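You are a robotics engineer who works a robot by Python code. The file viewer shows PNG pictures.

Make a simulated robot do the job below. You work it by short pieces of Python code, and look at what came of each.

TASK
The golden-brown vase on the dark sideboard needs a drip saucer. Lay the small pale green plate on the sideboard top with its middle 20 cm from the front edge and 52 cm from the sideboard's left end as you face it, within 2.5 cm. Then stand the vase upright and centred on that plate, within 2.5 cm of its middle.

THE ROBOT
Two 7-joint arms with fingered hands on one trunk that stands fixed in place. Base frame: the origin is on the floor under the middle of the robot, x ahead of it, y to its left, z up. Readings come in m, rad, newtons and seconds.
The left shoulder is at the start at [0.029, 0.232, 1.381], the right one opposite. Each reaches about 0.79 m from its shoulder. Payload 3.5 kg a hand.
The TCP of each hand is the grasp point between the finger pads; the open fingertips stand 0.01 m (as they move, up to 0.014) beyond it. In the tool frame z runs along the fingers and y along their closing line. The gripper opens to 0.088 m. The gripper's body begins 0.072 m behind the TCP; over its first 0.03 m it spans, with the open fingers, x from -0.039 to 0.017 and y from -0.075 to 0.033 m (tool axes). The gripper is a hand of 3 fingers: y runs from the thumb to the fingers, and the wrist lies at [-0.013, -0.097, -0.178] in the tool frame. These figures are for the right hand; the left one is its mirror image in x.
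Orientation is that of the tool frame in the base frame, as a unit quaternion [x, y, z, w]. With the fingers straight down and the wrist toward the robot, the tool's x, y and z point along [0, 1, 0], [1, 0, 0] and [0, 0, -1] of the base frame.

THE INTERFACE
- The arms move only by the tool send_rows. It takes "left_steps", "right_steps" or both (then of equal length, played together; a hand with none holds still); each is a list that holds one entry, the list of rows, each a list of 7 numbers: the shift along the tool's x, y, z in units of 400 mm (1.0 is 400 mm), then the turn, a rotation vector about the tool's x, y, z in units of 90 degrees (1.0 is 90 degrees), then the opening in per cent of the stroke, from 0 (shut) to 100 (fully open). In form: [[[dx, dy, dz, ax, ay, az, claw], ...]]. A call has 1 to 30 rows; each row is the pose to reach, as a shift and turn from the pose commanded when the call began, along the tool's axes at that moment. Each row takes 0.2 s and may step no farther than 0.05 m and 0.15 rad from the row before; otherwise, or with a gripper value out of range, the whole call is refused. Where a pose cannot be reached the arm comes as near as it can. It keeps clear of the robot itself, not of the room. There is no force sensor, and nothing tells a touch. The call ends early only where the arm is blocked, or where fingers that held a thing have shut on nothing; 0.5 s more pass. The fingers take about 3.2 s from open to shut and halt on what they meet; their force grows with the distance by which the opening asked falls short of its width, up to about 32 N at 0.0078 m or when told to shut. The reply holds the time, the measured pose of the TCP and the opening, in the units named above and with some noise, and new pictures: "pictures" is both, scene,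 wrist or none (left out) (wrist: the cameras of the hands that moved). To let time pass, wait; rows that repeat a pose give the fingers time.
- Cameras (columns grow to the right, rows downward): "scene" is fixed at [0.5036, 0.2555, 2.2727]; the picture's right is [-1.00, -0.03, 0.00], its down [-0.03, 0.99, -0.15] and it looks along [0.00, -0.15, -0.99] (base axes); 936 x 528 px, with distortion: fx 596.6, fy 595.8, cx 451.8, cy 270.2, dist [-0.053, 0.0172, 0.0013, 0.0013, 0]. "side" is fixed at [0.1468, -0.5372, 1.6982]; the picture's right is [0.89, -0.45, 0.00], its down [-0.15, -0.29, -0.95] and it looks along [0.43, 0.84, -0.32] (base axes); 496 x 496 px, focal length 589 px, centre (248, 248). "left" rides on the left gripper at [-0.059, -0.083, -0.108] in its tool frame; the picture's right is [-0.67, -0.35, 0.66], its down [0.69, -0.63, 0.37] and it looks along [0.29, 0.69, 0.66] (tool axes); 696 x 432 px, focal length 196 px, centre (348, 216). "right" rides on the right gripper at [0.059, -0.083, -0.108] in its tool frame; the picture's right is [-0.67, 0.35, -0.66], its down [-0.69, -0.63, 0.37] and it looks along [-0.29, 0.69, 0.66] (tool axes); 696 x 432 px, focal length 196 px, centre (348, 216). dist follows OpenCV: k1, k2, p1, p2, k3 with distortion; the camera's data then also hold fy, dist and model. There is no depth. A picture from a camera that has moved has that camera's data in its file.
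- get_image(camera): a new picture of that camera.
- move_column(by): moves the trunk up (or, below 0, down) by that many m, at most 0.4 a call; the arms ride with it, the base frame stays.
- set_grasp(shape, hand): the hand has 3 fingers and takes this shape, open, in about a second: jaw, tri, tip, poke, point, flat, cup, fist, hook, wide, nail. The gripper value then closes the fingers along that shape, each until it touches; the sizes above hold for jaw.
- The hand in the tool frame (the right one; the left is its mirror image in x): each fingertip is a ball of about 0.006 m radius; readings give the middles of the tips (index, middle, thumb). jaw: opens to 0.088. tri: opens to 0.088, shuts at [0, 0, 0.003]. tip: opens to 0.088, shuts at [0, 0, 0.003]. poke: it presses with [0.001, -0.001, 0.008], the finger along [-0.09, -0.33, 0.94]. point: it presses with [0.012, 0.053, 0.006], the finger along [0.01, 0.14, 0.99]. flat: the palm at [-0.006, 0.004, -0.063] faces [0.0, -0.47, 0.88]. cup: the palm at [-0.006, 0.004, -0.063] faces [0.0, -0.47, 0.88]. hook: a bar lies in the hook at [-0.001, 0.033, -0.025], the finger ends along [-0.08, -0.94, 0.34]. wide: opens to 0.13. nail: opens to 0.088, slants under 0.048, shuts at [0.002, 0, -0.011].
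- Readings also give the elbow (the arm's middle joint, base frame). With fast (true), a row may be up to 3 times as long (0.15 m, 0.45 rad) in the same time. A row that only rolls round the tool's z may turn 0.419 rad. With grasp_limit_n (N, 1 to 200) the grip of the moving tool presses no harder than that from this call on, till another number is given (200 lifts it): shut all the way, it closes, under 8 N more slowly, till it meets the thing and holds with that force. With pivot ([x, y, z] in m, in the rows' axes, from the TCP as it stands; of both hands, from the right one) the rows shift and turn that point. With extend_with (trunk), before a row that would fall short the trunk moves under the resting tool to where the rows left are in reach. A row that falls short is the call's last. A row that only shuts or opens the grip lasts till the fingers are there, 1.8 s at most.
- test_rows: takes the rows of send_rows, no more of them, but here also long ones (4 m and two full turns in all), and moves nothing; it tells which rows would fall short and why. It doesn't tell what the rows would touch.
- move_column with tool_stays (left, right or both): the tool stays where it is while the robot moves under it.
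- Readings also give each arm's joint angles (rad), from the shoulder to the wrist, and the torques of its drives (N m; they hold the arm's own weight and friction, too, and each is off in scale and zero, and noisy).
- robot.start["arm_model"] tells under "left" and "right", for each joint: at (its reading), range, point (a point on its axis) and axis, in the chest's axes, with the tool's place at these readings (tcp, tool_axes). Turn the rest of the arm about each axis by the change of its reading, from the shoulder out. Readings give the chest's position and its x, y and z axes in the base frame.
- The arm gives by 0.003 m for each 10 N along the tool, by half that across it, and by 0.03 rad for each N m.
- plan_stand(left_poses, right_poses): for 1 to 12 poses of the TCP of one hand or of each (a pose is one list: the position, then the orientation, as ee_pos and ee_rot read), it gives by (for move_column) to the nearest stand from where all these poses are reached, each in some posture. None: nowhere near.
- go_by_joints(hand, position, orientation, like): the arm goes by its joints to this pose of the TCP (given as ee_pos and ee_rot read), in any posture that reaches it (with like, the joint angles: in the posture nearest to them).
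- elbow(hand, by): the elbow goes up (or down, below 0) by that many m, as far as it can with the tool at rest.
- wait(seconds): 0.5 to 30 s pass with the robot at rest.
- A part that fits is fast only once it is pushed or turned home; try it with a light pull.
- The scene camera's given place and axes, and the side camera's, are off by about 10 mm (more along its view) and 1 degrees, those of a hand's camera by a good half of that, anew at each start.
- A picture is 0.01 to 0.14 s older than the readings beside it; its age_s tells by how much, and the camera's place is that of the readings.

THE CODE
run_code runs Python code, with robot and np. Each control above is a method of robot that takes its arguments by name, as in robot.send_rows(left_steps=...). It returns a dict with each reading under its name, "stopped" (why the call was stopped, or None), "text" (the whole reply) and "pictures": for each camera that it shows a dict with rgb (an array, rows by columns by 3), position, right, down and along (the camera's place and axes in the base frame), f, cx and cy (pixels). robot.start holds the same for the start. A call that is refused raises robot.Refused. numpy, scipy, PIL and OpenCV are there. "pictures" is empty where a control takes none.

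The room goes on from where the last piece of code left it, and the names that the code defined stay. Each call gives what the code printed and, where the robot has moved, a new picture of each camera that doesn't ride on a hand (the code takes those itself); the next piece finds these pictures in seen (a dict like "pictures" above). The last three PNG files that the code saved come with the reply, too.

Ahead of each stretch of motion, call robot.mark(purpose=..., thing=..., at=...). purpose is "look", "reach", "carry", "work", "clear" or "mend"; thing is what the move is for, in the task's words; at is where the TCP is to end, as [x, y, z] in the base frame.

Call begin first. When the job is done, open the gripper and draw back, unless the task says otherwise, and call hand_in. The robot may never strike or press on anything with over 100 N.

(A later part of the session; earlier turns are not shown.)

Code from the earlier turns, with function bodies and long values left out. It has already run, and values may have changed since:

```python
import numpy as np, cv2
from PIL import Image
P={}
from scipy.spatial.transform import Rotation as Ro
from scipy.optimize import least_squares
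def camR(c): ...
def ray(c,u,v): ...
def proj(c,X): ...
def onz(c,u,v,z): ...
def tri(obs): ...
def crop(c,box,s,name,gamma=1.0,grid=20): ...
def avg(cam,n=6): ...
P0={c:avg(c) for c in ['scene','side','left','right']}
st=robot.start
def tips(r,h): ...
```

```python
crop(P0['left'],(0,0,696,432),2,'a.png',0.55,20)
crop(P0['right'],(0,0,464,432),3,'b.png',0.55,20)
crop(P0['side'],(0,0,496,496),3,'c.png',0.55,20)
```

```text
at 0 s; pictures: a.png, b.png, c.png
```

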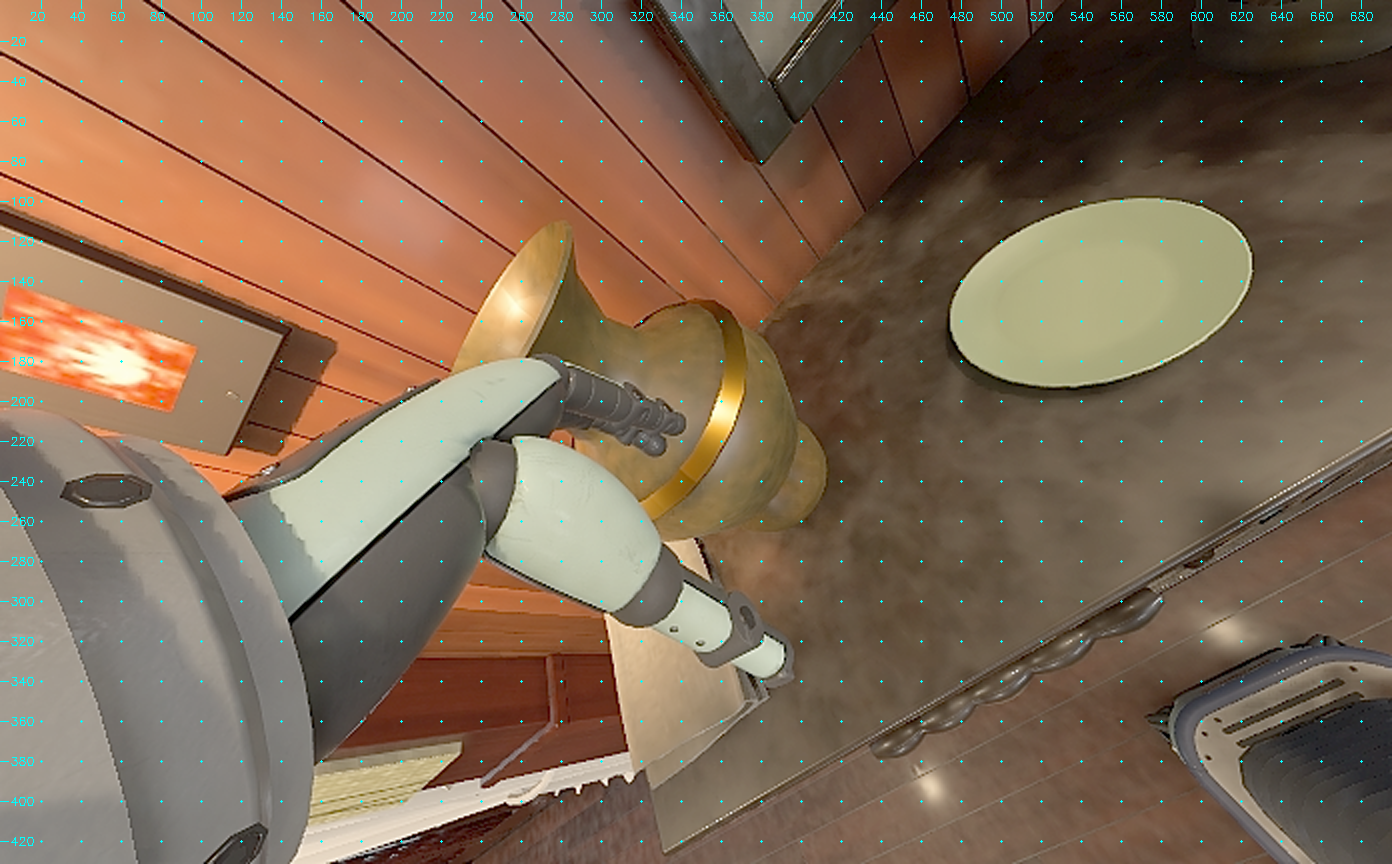

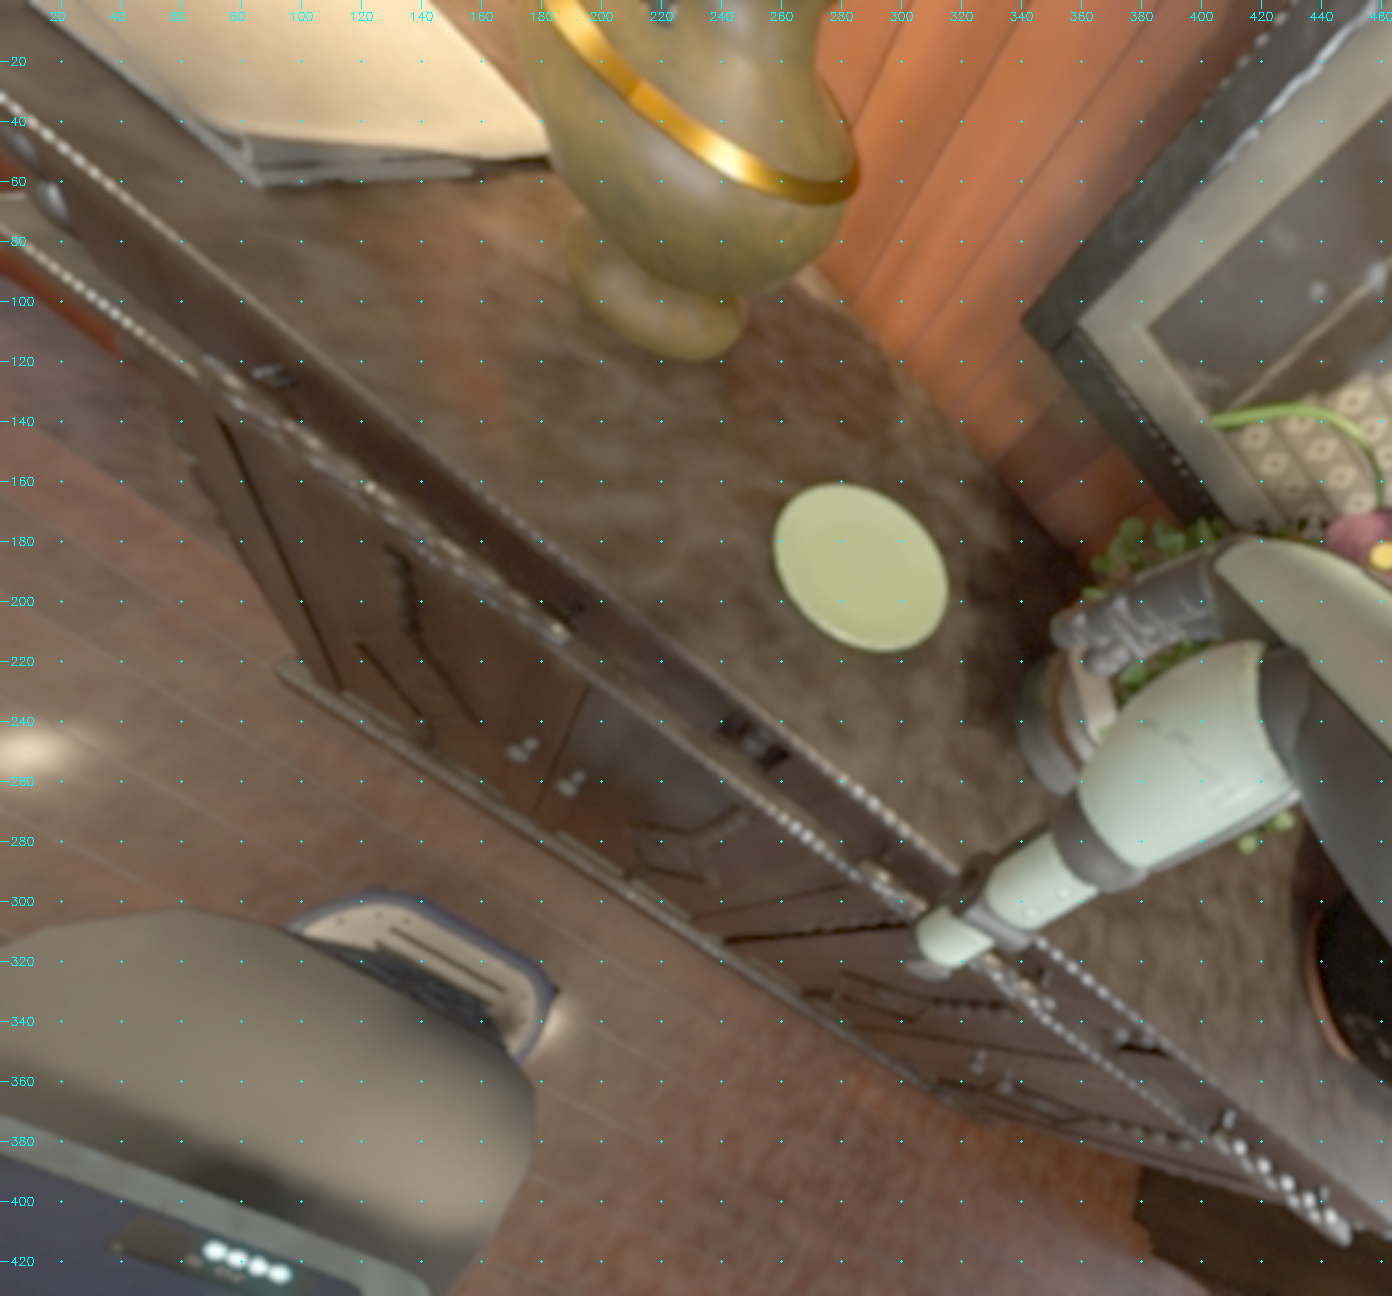

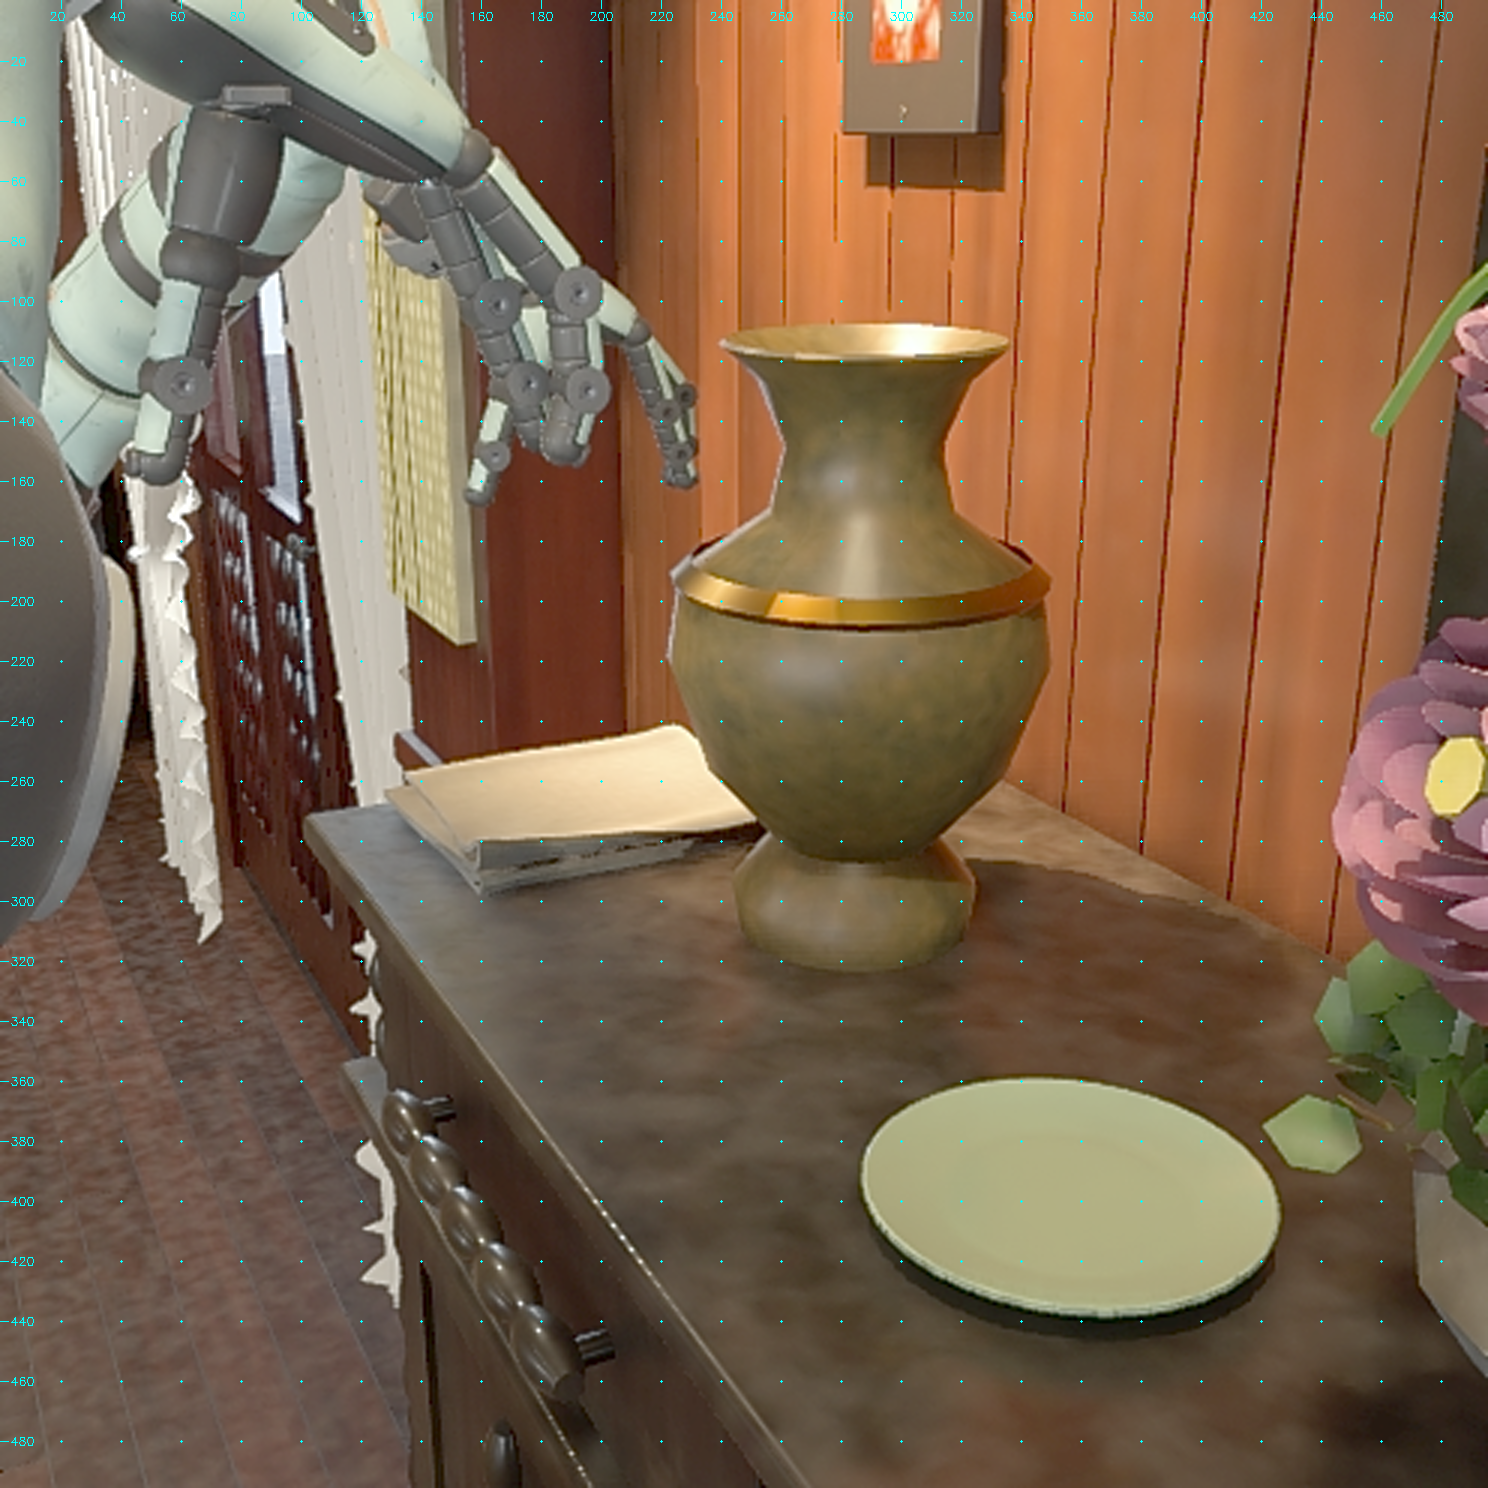

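```python
from scipy.ndimage import map_coordinates, gaussian_filter
def plate_contour(c,seed,n=40):
    a=c['rgb'].astype(float)
    m=((a[...,1]>a[...,0]*0.93)&(a[...,1]>75)&(a[...,1]>a[...,2]*1.02)|(a.min(2)>190)).astype(np.uint8)
    m=cv2.morphologyEx(m,cv2.MORPH_OPEN,np.ones((3,3)))
    n_,lab=cv2.connectedComponents(m); m=(lab==lab[seed[1],seed[0]]).astype(np.uint8)
    ct=max(cv2.findContours(m,cv2.RETR_EXTERNAL,cv2.CHAIN_APPROX_NONE)[0],key=len)
    e=cv2.fitEllipse(cv2.convexHull(ct))
    return refine_ell(c,e,n)
def refine_ell(c,e,n=40,w=4):
    g=c['rgb'][...,1].astype(float)
    for it in range(2):
        (x0,y0),(A,B),ang=e; t=np.linspace(0,2*np.pi,n,endpoint=False); a=np.radians(ang)
        Rm=np.array([[np.cos(a),-np.sin(a)],[np.sin(a),np.cos(a)]])
        p=np.stack([A/2*np.cos(t),B/2*np.sin(t)],1)@Rm.T+[x0,y0]
        nn=np.stack([np.cos(t)/A,np.sin(t)/B],1)@Rm.T; nn/=np.linalg.norm(nn,axis=1)[:,None]
        s=np.arange(-w,w+.01,.1); out=[]
        for pi,ni in zip(p,nn):
            q=pi+s[:,None]*ni; v=gaussian_filter(map_coordinates(g,[q[:,1],q[:,0]],order=1),5)
            out.append(q[np.argmin(np.gradient(v))])
        out=np.array(out); e=cv2.fitEllipse(out.astype(np.float32))
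    return out
PC={'scene':refine_ell(P0['scene'],((408.5,200.3),(100.5,98),0)),'side':plate_contour(P0['side'],(356,398)),'left':plate_contour(P0['left'],(550,146)),'right':plate_contour(P0['right'],(287,189))}
def line_pts(c,p,q,mode,n=12,w=3):
    g=c['rgb'].astype(float).mean(2); p=np.array(p,float);q=np.array(q,float)
    d=(q-p)/np.linalg.norm(q-p); nn=np.array([-d[1],d[0]]); s=np.arange(-w,w+.01,.1); out=[]
    for t in np.linspace(0,1,n):
        b=p+t*(q-p); v=0
        for k in range(-3,4):
            z=b+k*d+s[:,None]*nn; v=v+map_coordinates(g,[z[:,1],z[:,0]],order=1,mode='nearest')
        v=gaussian_filter(v,4)
        i={'dark':np.argmin(v),'bright':np.argmax(v),'edge':np.argmax(abs(np.gradient(v)))}[mode]
        out.append(b+s[i]*nn)
    return np.array(out)
FE={'scene':line_pts(P0['scene'],(508,10),(506.7,200),'bright',8,2),
    'side':line_pts(P0['side'],(160,352),(265,490),'bright'),
    'left':line_pts(P0['left'],(340,421),(690,219),'bright'),
    'right':line_pts(P0['right'],(5,36),(305,278),'bright')}
FE['scene']=np.vstack([FE['scene'],[[506.7,300],[506.7,420],[506.3,510]]])
FE['right']=np.vstack([FE['right'],line_pts(P0['right'],(352,317),(385,344),'bright',3)])
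BE={'scene':line_pts(P0['scene'],(243,200),(223,520),'edge'),
    'side':line_pts(P0['side'],(340,263),(440,316),'edge'),
    'left':line_pts(P0['left'],(390,150),(520,12),'edge'),
    'right':line_pts(P0['right'],(290,109),(355,180),'edge')}
VL=[('left',(75,2),(255,128)),('left',(175,3),(335,143)),('left',(255,3),(385,147)),('left',(3,28),(235,154)),('left',(3,88),(220,182)),('left',(382,86),(407,124)),('left',(408,56),(430,100)),('left',(438,18),(456,73)),
    ('side',(341,20),(336,170)),('side',(371,5),(355,262)),('side',(403,5),(381,278)),('side',(439,5),(410,294)),('side',(480,5),(466,130)),
    ('scene',(5,301),(228,333)),('scene',(5,404),(225,383)),('scene',(5,199),(232,283)),('scene',(5,505),(222,434))]
VP=[(c,line_pts(P0[c],p,q,'dark',8)) for c,p,q in VL]
for i,c in enumerate(['scene','side','left']):
    a=cv2.resize((255*(P0[c]['rgb']/255.)**.6).astype(np.uint8),None,fx=2,fy=2)
    for pts in [PC[c],FE[c],BE[c]]+[p for cc,p in VP if cc==c]:
        for x,y in pts: cv2.circle(a,(int(2*x+1),int(2*y+1)),2,(0,255,255),-1)
    Image.fromarray(a).save('abc'[i]+'.png')
```

```text
at 0 s; pictures: a.png, b.png, c.png
```

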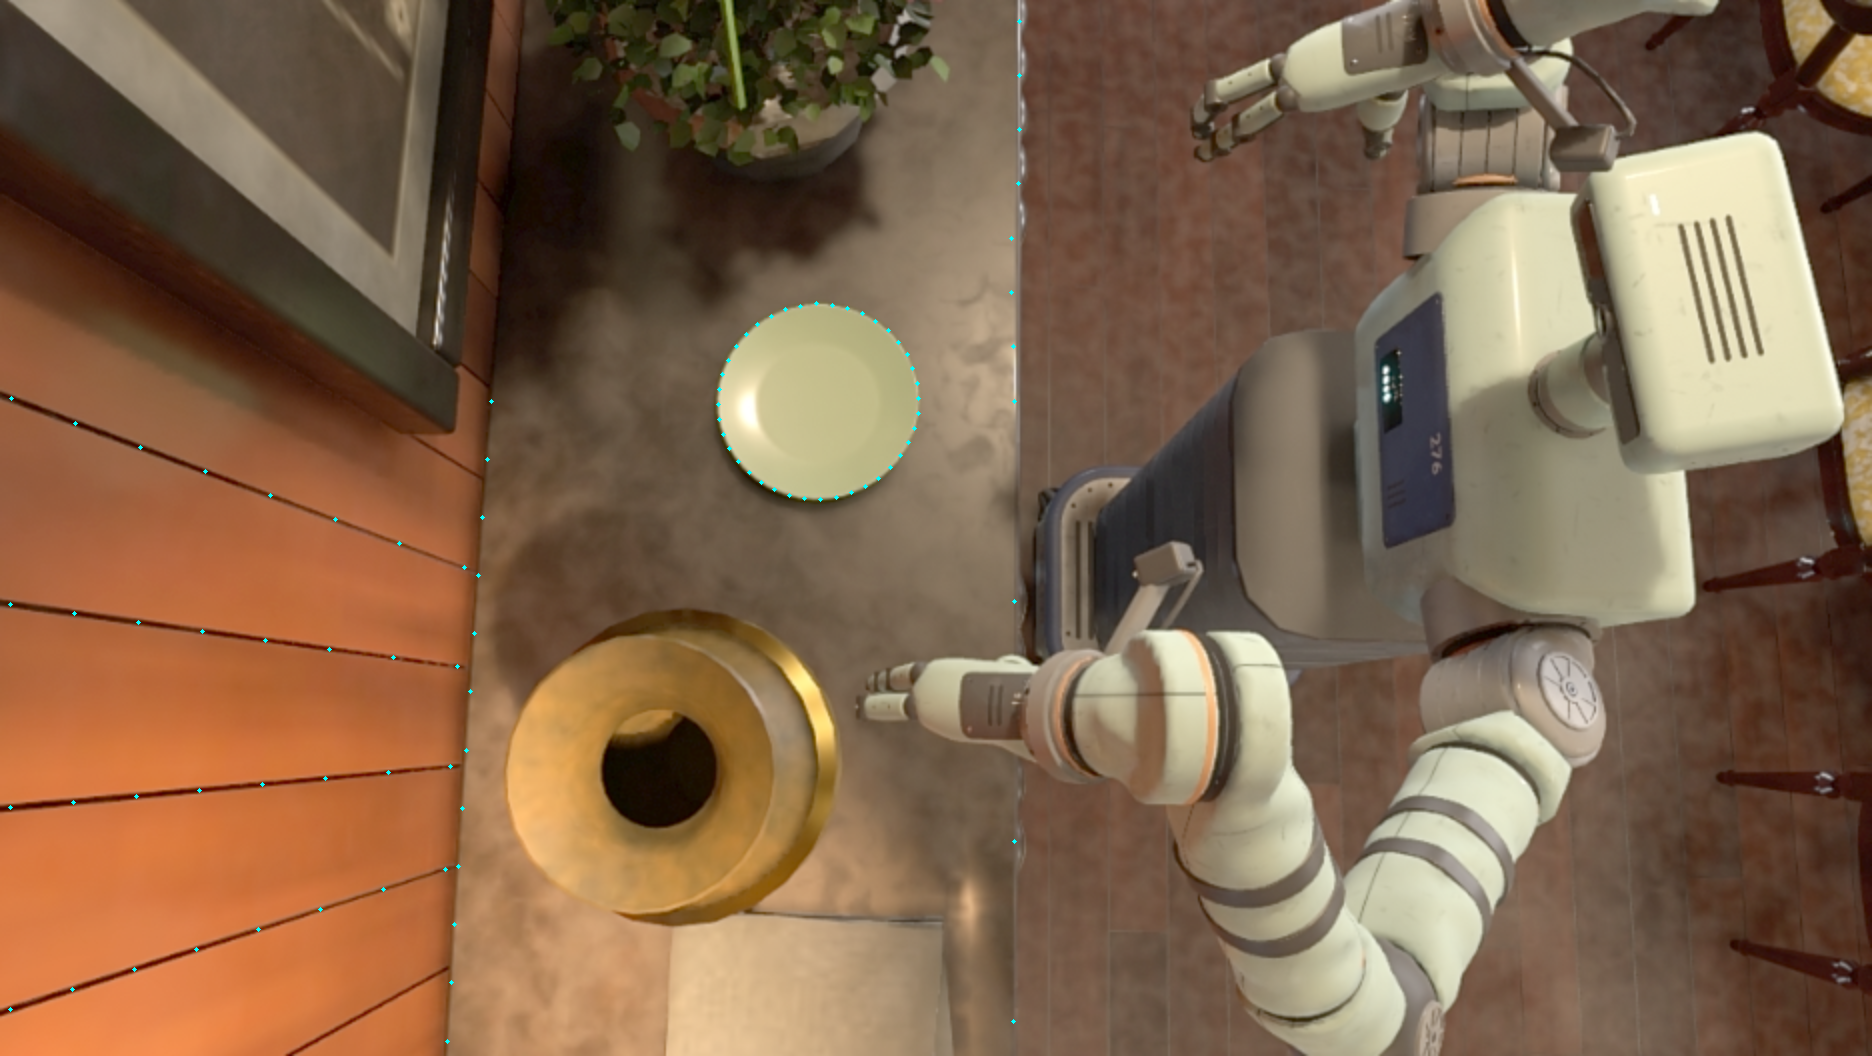

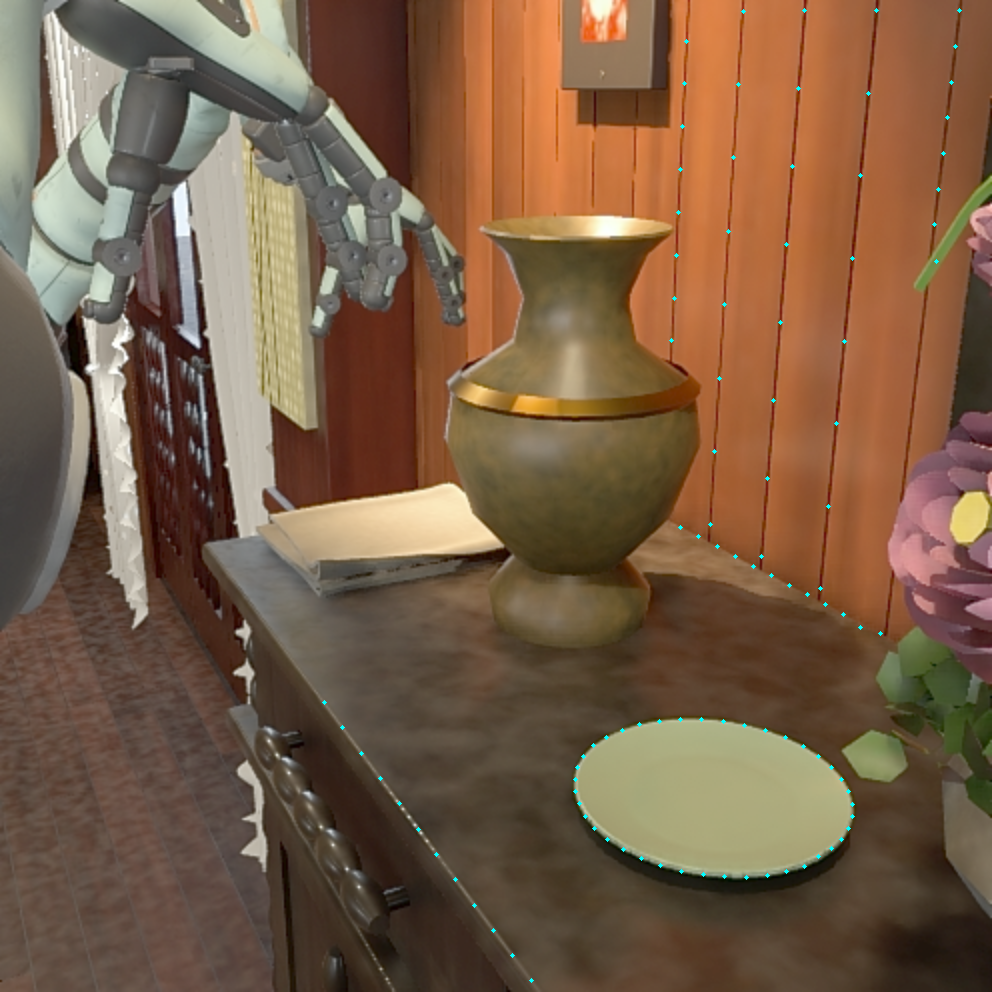

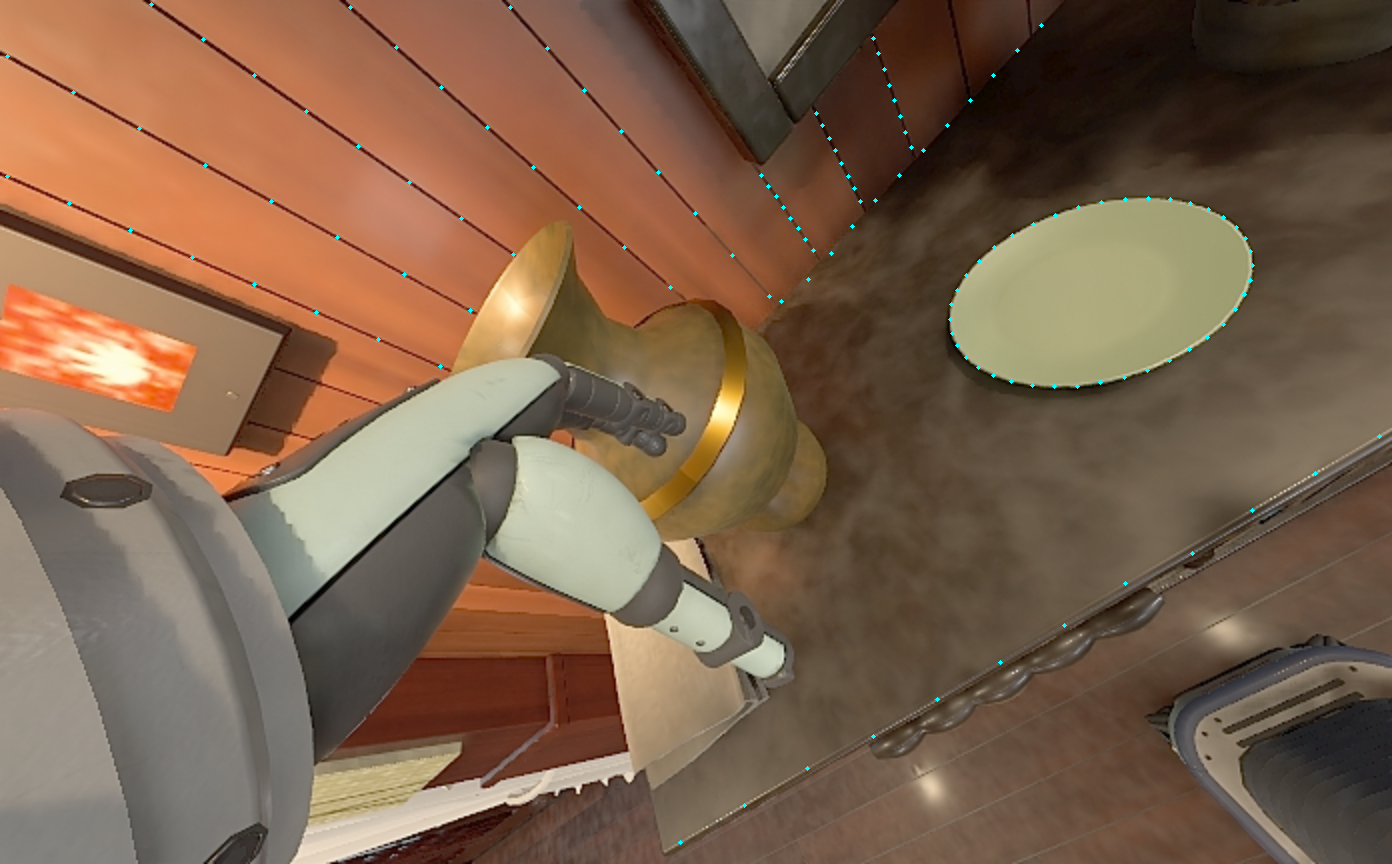

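```python
def ell_edge(c,e,n=36,w=2.5,keep=None):
    g=c['rgb'].astype(float)
    (x0,y0),(A,B),ang=e; t=np.linspace(0,2*np.pi,n,endpoint=False); a=np.radians(ang)
    Rm=np.array([[np.cos(a),-np.sin(a)],[np.sin(a),np.cos(a)]])
    p=np.stack([A/2*np.cos(t),B/2*np.sin(t)],1)@Rm.T+[x0,y0]
    nn=np.stack([np.cos(t)/A,np.sin(t)/B],1)@Rm.T; nn/=np.linalg.norm(nn,axis=1)[:,None]
    s=np.arange(-w,w+.01,.1); out=[]
    for pi,ni in zip(p,nn):
        q=pi+s[:,None]*ni; G=0
        for k in range(3): G=G+np.gradient(gaussian_filter(map_coordinates(g[...,k],[q[:,1],q[:,0]],order=1),5))**2
        out.append(q[np.argmax(G)])
    return np.array(out)
VR={'scene':ell_edge(P0['scene'],((319.5,386),(134,139),0)),
    'side':np.array([[239.5,114],[250,110.2],[270,108],[290,107.3],[310,107.8],[328,110.2],[336,113.7],[325,118],[305,119.7],[285,119.8],[265,119.2],[248,117.6]]),
    'left':np.array([[226.5,183],[232,168],[243,148],[255,131],[268,116],[279,110],[285,115],[284.5,128],[279,148],[271,165]])}
seamidx=[2,1,0,3,4,-1,-2,-3, 4,3,2,1,0, 1,2,0,3]
PTS={'corner':[('side',102,271.7),('left',331.5,425.7)],
     'book':[('side',160.2,297.3),('left',384.3,348),('right',86.5,61.5)],
     'book2':[('side',128,264),('left',325.3,394)],
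     'frame':[('scene',227,216),('left',380,81),('right',340,106)],
     'lamp':[('side',280.5,43.5),('left',113,227.5)],'lamp2':[('side',325.5,43.5),('left',141.5,167)]}
TIP=[('side',tips(st,'left')[2],159.5,163.5),('side',tips(st,'left')[0],226,158),('side',tips(st,'right')[2],53.5,153.5),('side',tips(st,'right')[1],187,147.5),
     ('scene',tips(st,'right')[0],603,76),('scene',tips(st,'right')[1],602,64.5),('scene',tips(st,'right')[2],686.5,74.5),
     ('left',tips(st,'left')[0],336.3,211),('left',tips(st,'left')[1],326.8,221.3),('right',tips(st,'right')[0],356.5,209.5),('right',tips(st,'right')[1],366.5,218.5)]
CN=['scene','side','left','right']
def adj(c,d):
    c=dict(c); R=camR(c); U,_,Vt=np.linalg.svd(R); R=U@Vt
    c['position']=np.array(c['position'])+R@d[:3]; R=R@Ro.from_rotvec(d[3:]).as_matrix()
    c['right'],c['down'],c['along']=R.T
    if 'dist' not in c: c['cx']=c['cx']-.5; c['cy']=c['cy']-.5
    return c
def rays(c,uv):
    uv=np.asarray(uv,float); fy=c.get('fy',c['f'])
    if 'dist' in c:
        K=np.array([[c['f'],0,c['cx']],[0,fy,c['cy']],[0,0,1]]); xy=cv2.undistortPoints(uv[:,None,:].copy(),K,np.array(c['dist']))[:,0]
    else: xy=(uv-[c['cx'],c['cy']])/[c['f'],fy]
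    return np.c_[xy,np.ones(len(xy))]@camR(c).T
def onzs(c,uv,z):
    d=rays(c,uv); o=c['position']; return o+d*((z-o[2])/d[:,2])[:,None]
TT=np.linspace(0,2*np.pi,721)
def circ_res(c,uv,x,y,z,r):
    q=proj(c,np.c_[x+r*np.cos(TT),y+r*np.sin(TT),z+0*TT]); D=((uv[:,None]-q[None,:-1])**2).sum(2); i=D.argmin(1)
    t=q[i+1]-q[i]; t/=np.linalg.norm(t,axis=1)[:,None]; e=uv-q[i]; return e[:,0]*t[:,1]-e[:,1]*t[:,0]
def line_res(c,uv,p,d):
    n=np.cross(p-c['position'],d); nc=n@camR(c); n=n/np.linalg.norm(nc[:2]); return rays(c,uv)@n*c['f']
def unpack(x):
    D={n:x[6*i:6*i+6] for i,n in enumerate(CN)}; return D,x[24:]
def res0(x):
    D,g=unpack(x); C={n:adj(P0[n],D[n]) for n in CN}; r=[]
    for n in CN:
        s=1 if n in('scene','side') else .55
        r+=[D[n][:3]/(np.array([.008,.008,.014])*s),D[n][3:]/(np.radians(.8)*s)]
    for n in CN: r.append(circ_res(C[n],PC[n],*g[0:4])/1.0)
    for n in VR: r.append(circ_res(C[n],VR[n],*g[4:8])/1.5)
    zt,xf,xb,yaw,xw,y0,dy=g[8:15]; d=np.array([-np.sin(yaw),np.cos(yaw),0])
    for n in CN:
        r.append(line_res(C[n],FE[n],np.array([xf,0,zt-.0007]),d)/1.5); r.append(line_res(C[n],BE[n],np.array([xb,0,zt]),d)/4)
    for (n,p),k in zip(VP,seamidx): r.append(line_res(C[n],p,np.array([xw,0,0])+d*(y0+k*dy),np.array([0,0,1.]))/1.2)
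    for i,(k,o) in enumerate(PTS.items()):
        X=g[15+3*i:18+3*i]
        for n,u,v in o: r.append((proj(C[n],X)[0]-[u,v])/(1.0 if k!='frame' else 3))
        if k=='corner': r.append([(X[2]-zt)/.002,(X[0]-(xf-np.tan(yaw)*X[1]))/.002])
    for n,X,u,v in TIP: r.append((proj(C[n],X)[0]-[u,v])/1.7)
    return np.concatenate([np.ravel(a) for a in r])
g0=[.57,-.02,1.28,.085,.66,.28,1.58,.08,1.27,.39,.84,0,.85,.1,.085]
for k,o in PTS.items(): g0+=list(tri([(P0[n],u,v) for n,u,v in o])[0])
x0=np.r_[np.zeros(24),g0]
S=least_squares(res0,x0,loss='soft_l1',x_scale=.01)
D,g=unpack(S.x); sd=np.sqrt(np.diag(np.linalg.inv(S.jac.T@S.jac)))
np.set_printoptions(precision=4,suppress=True,linewidth=160)
print(S.cost,len(S.fun))
for n in CN: print(n,D[n][:3],np.degrees(D[n][3:]))
print('plate',g[:4],sd[24:28]);print('vase',g[4:8],sd[28:32]);print('zt,xf,xb,yaw,xw,y0,dy',g[8:15],sd[32:39])
for i,k in enumerate(PTS): print(k,g[15+3*i:18+3*i],sd[39+3*i:42+3*i])
print(S.fun[-52:].round(1)); print(np.abs(S.fun).max())
```

```text
38.676187394026854 528
scene [ 0.0055 -0.0012  0.0056] [-0.0089  0.9369  0.7126]
side [-0.0028 -0.0025  0.0089] [-0.5598  0.1473  0.1066]
left [-0.0014 -0.0013  0.008 ] [0.0959 0.2375 0.2506]
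right [ 0.0018 -0.0011 -0.0039] [-0.3468 -0.3407  0.0305]
plate [ 0.5614 -0.0203  1.2771  0.0862] [0.0021 0.0012 0.0031 0.0006]
vase [0.6361 0.2818 1.5905 0.0753] [0.0029 0.0021 0.0016 0.0006]
zt,xf,xb,yaw,xw,y0,dy [ 1.2589  0.3904  0.8477 -0.0061  0.8576  0.1281  0.0828] [0.0039 0.0014 0.0048 0.0035 0.0041 0.0018 0.0006]
corner [0.3941 0.5947 1.2582] [0.0026 0.0059 0.0043]
book [0.4517 0.4055 1.2636] [0.0026 0.0044 0.0046]
book2 [0.4428 0.5807 1.27  ] [0.0031 0.0078 0.0058]
frame [0.8123 0.0506 1.4351] [0.0068 0.004  0.0074]
lamp [0.842  0.6619 1.6927] [0.0096 0.0119 0.0025]
lamp2 [0.8406 0.4855 1.6939] [0.0069 0.0063 0.0022]
[ 0.3 -0.6  0.3  0.3 -0.4  0.   0.1  0.   0.6 -0.7 -0.5 -0.3 -0.6 -0.1 -0.  -0.4 -0.  -0.1  0.2  0.1 -0.  -0.3  0.   0.1 -0.1 -0.  -0.  -0.2  0.2  0.  -0.1
 -1.   0.2 -0.7 -0.5  0.3 -0.5  0.7 -0.2  0.1 -0.2  0.4 -0.1 -0.2 -0.3 -0.3  0.2 -0.7  0.2 -0.8 -0.2  0.3]
2.7080216629262868
at 0 s; pictures: none, as the robot has not moved
```

```python
C0={n:adj(P0[n],D[n]) for n in CN}; D0=D; g00=g.copy()
vx,vy=g[4:6]
def prof(c,u,v,vx=vx,vy=vy):
    d=rays(c,[[u,v]])[0];o=c['position']; t=((np.array([vx,vy])-o[:2])@d[:2])/(d[:2]@d[:2]); p=o+t*d
    return round(np.hypot(p[0]-vx,p[1]-vy),4),round(p[2],4)
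for l,r in [((239.5,114),(336,113.7)),((252,125),(324,125)),((260.5,147),(314.5,147)),((256.5,169),(317.5,170)),((223,191),(350,194)),((222,218),(349.5,220)),((235,255),(335,256)),((256,277),(313,277)),((244,292),(325,292)),((246,308),(323,308))]:
    print(prof(C0['side'],*l),prof(C0['side'],*r))
print('foot front',onzs(C0['side'],[[284,323.5]],1.259))
# finger joints of right hand in side picture
Rr=Ro.from_quat(st['right_ee_rot']).as_matrix(); pr=np.array(st['right_ee_pos'])
def ontool(c,u,v,R,p,x):
    d=rays(c,[[u,v]])[0]@R;o=(c['position']-p)@R; return o+d*(x-o[0])/d[0]
for nm,u,v,x in [('mcp',158,52,-.016),('pip',192.5,97,-.019),('dip',196,130,-.017),('tip',187,147.5,-.009),('th ip',61,128,-.006),('th tip',53.5,153.5,0),('th mcp',66,85,0)]:
    print(nm,ontool(C0['side'],u,v,Rr,pr,x))
print('stem tip',tri([(C0['scene'],371,54),(C0['side'],459,144)]))
print('leaf',tri([(C0['scene'],470,33),(C0['side'],437,378)]))
def enh(c,box,s,name,lo,hi):
    x0,y0,x1,y1=box; a=c['rgb'].astype(float); a=np.clip((a-lo)/(hi-lo),0,1)*255
    crop(a.astype(np.uint8),box,s,name,1,10)
enh(C0['side'],(275,345,445,455),8,'a.png',np.array([100,110,50]),np.array([160,160,110]))
crop(C0['side'],(275,345,445,455),8,'b.png',.45,10)
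enh(C0['left'],(460,85,640,210),8,'c.png',np.array([90,100,50]),np.array([160,160,110]))
```

```text
(np.float64(0.0762), np.float64(1.5899)) (np.float64(0.0746), np.float64(1.5914))
(np.float64(0.0566), np.float64(1.5727)) (np.float64(0.0569), np.float64(1.5736))
(np.float64(0.0429), np.float64(1.5378)) (np.float64(0.0433), np.float64(1.5387))
(np.float64(0.0492), np.float64(1.5021)) (np.float64(0.0495), np.float64(1.5018))
(np.float64(0.1039), np.float64(1.4668)) (np.float64(0.1032), np.float64(1.465))
(np.float64(0.1063), np.float64(1.421)) (np.float64(0.1048), np.float64(1.4215))
(np.float64(0.0852), np.float64(1.3546)) (np.float64(0.0843), np.float64(1.3567))
(np.float64(0.0492), np.float64(1.3131)) (np.float64(0.0489), np.float64(1.3157))
(np.float64(0.0701), np.float64(1.2854)) (np.float64(0.0704), np.float64(1.2894))
(np.float64(0.0666), np.float64(1.2546)) (np.float64(0.0683), np.float64(1.2589))
foot front [[0.601  0.2219 1.259 ]]
mcp [-0.016   0.0279 -0.0689]
pip [-0.019   0.0524 -0.0367]
dip [-0.017   0.0553 -0.0117]
tip [-0.009   0.0505  0.0026]
th ip [-0.006  -0.0434 -0.018 ]
th tip [ 0.     -0.0495  0.0006]
th mcp [ 0.     -0.0359 -0.0469]
stem tip (array([ 0.5916, -0.1119,  1.603 ]), [array([-0.7, -0.8]), array([-1.2,  0.5])])
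leaf (array([ 0.4664, -0.2348,  1.4457]), [array([-0.5, -0.5]), array([-1.3,  0.2])])
at 0 s; pictures: a.png, b.png, c.png
```

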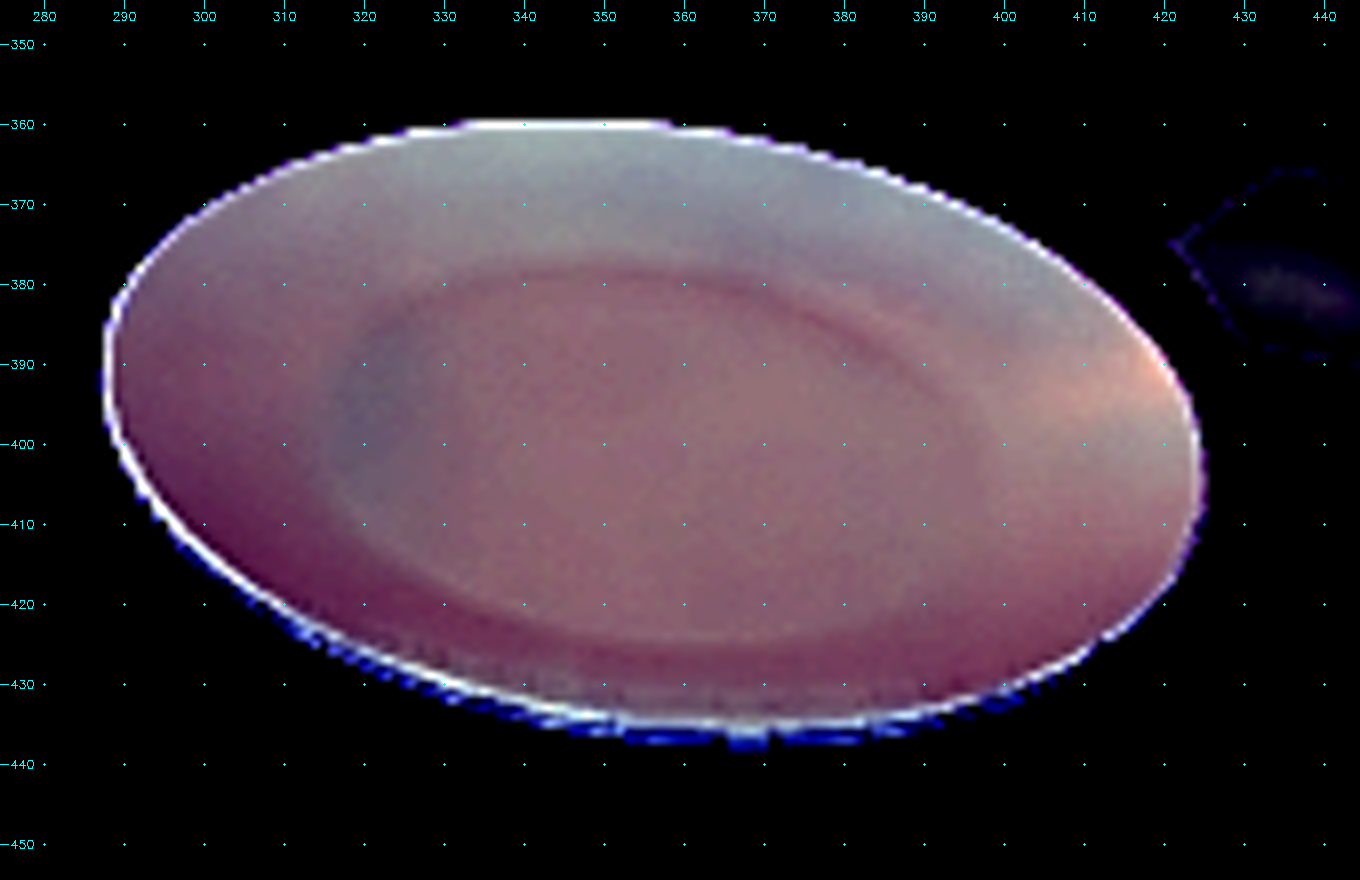

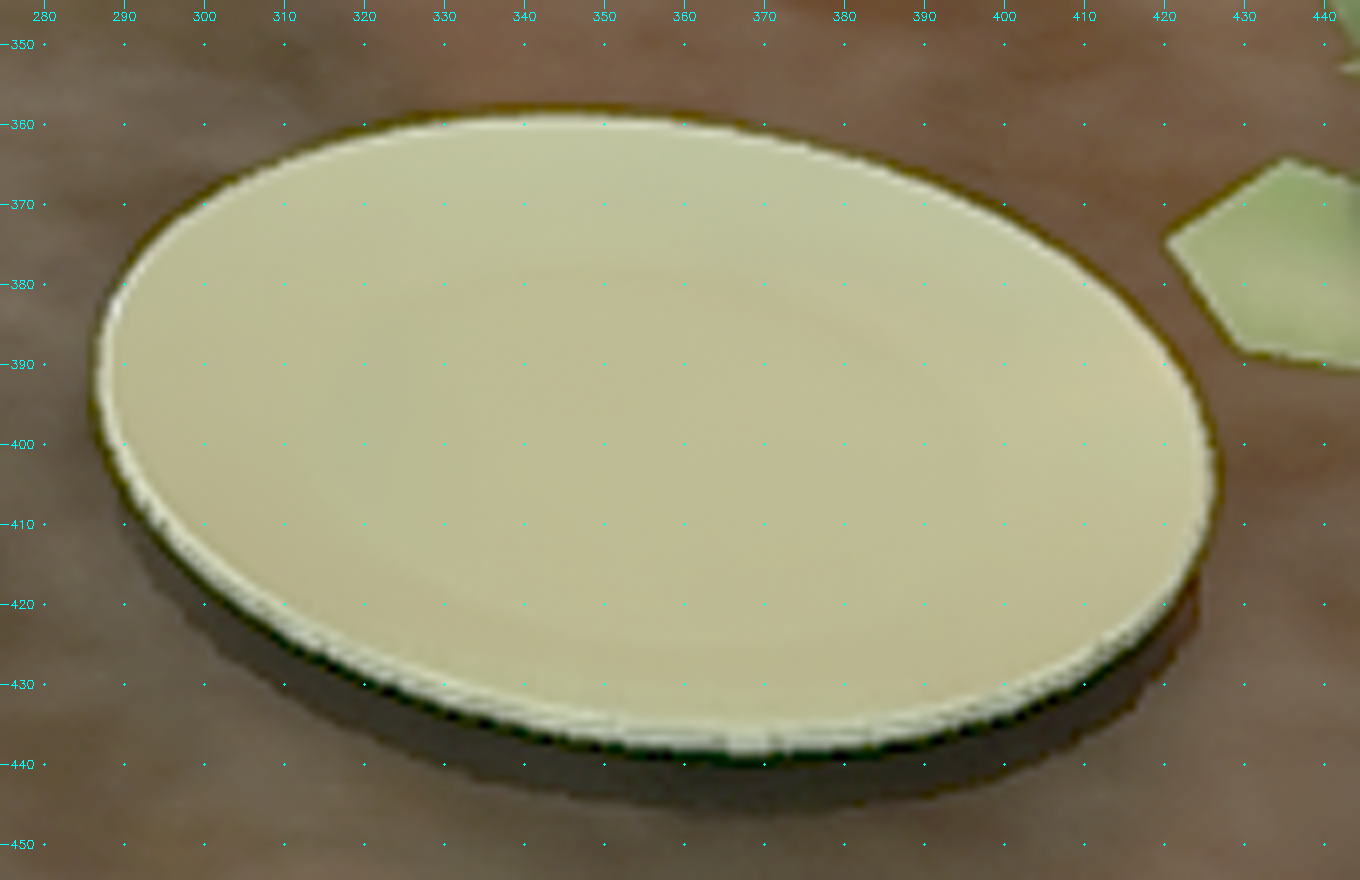

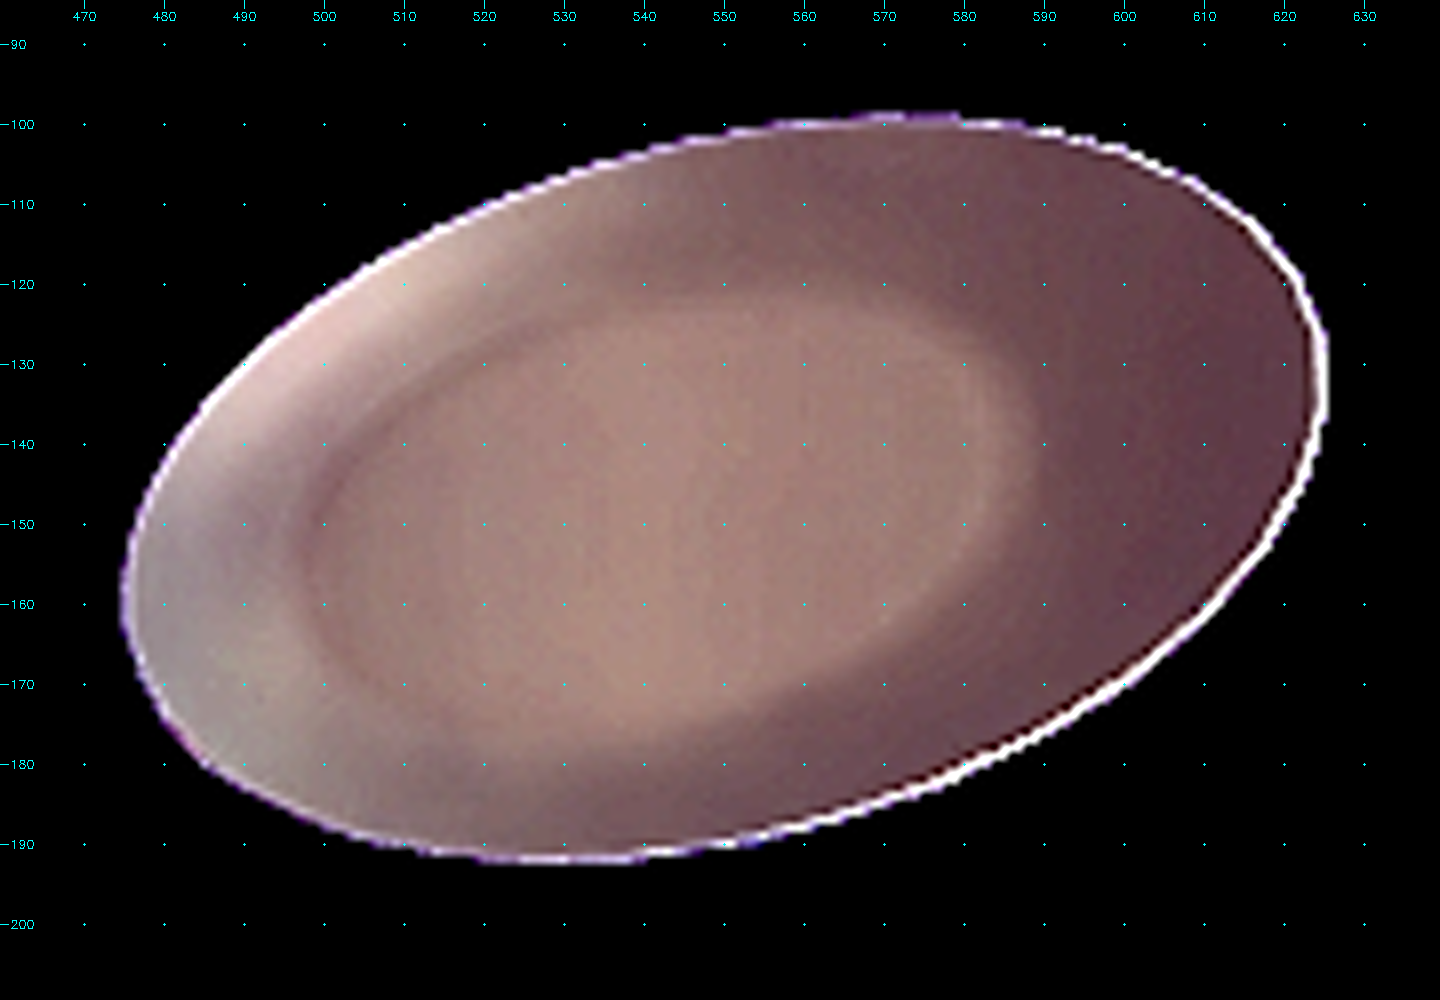

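```python
IN={'side':np.array([[313.5,397],[318,387],[330,380],[348,377.5],[370,380.5],[388,388],[398,402],[394,414],[380,422],[360,424.5],[340,422],[322,412]]),
    'left':np.array([[496,153],[501,140],[515,129],[535,122],[560,119],[580,125],[589,141],[582,156],[565,169],[545,176],[525,178],[505,171]]),
    'scene':np.array([[378,200],[409,171],[439.5,200],[409,230]])}
f=lambda p:np.concatenate([circ_res(C0[n],IN[n],g[0],g[1],p[0],p[1]) for n in IN])
s=least_squares(f,[1.27,.05]);print(s.x,s.fun.round(1))
def ortho(c,z,box,res=.001):
    xs=np.arange(box[0],box[1],res);ys=np.arange(box[2],box[3],res);X,Y=np.meshgrid(xs,ys)
    uv=proj(c,np.c_[X.ravel(),Y.ravel(),z+0*X.ravel()]).reshape(*X.shape,2).astype(np.float32)
    return cv2.remap(c['rgb'].astype(np.float32),uv[...,0],uv[...,1],cv2.INTER_LINEAR)
def bp(a):
    a=np.log(a.mean(2)+3); return (gaussian_filter(a,2)-gaussian_filter(a,8))[8:-8,8:-8]
for box in [(.41,.66,.08,.16),(.40,.465,-.09,.12)]:
  for a_,b_ in [('side','left'),('side','right'),('left','right'),('scene','left')]:
    zs=np.arange(1.245,1.275,.001); cc=[np.corrcoef(bp(ortho(C0[a_],z,box)).ravel(),bp(ortho(C0[b_],z,box)).ravel())[0,1] for z in zs]
    print(box,a_,b_,zs[np.argmax(cc)].round(3),np.max(cc).round(2))
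AM=st['arm_model']
def fk(h,q,r=st,pts=False):
    m=AM[h]; R=np.eye(3);t=np.zeros(3); J=[]
    for a,p,qi,q0 in zip(m['axis'],m['point'],q,m['at']):
        a=np.array(a);a=a/np.linalg.norm(a);p=np.array(p); J.append(R@p+t)
        Ri=Ro.from_rotvec(a*(qi-q0)).as_matrix(); t=t+R@(p-Ri@p); R=R@Ri
    Rc=np.array(r['chest axes']).T; pc=np.array(r['chest position'])
    P_=pc+Rc@(R@np.array(m['tcp'])+t); RR=Rc@R@np.array(m['tool_axes']).T
    return (P_,RR,pc+np.array(J)@Rc.T) if pts else (P_,RR)
print(fk('left',st['left_joint angles'],pts=True))
def ik(h,p,R,q0,r=st,w=.003,wm=0):
    lo,hi=np.array(AM[h]['range']).T
    def f(q):
        P_,RR=fk(h,q,r); return np.r_[(P_-p),.3*Ro.from_matrix(RR@R.T).as_rotvec(),w*(q-q0),wm*(q-(lo+hi)/2)]
    s=least_squares(f,np.clip(q0,lo+.021,hi-.021),bounds=(lo+.02,hi-.02)); return s.x,np.linalg.norm(s.fun[:6])
```

```text
[1.2698 0.054 ] [ 1.8  1.7  1.3  1.2  1.  -0.1  0.2  0.9  1.   0.9  0.1  1.1  0.3 -1.3 -1.   0.  -0.8 -1.5 -2.1 -1.6 -1.3 -1.1 -1.3  0.3  0.4  0.3  0.8  1.3]
(0.41, 0.66, 0.08, 0.16) side left 1.261 0.45
(0.41, 0.66, 0.08, 0.16) side right 1.263 0.48
(0.41, 0.66, 0.08, 0.16) left right 1.257 0.9
(0.41, 0.66, 0.08, 0.16) scene left 1.258 0.87
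(0.4, 0.465, -0.09, 0.12) side left 1.253 0.12
(0.4, 0.465, -0.09, 0.12) side right 1.26 0.94
(0.4, 0.465, -0.09, 0.12) left right 1.245 0.1
(0.4, 0.465, -0.09, 0.12) scene left 1.245 0.19
(array([0.4512, 0.2321, 1.5458]), array([[-0.0004,  1.    ,  0.0032],
       [ 1.    ,  0.0005, -0.    ],
       [-0.    ,  0.0032, -1.    ]]), array([[0.0117, 0.1732, 1.3541],
       [0.03  , 0.2324, 1.3805],
       [0.0819, 0.2932, 1.4228],
       [0.2141, 0.4139, 1.5378],
       [0.2694, 0.3742, 1.6054],
       [0.3538, 0.2448, 1.7234],
       [0.387 , 0.2448, 1.6795]]))
at 0 s; pictures: none, as the robot has not moved
```

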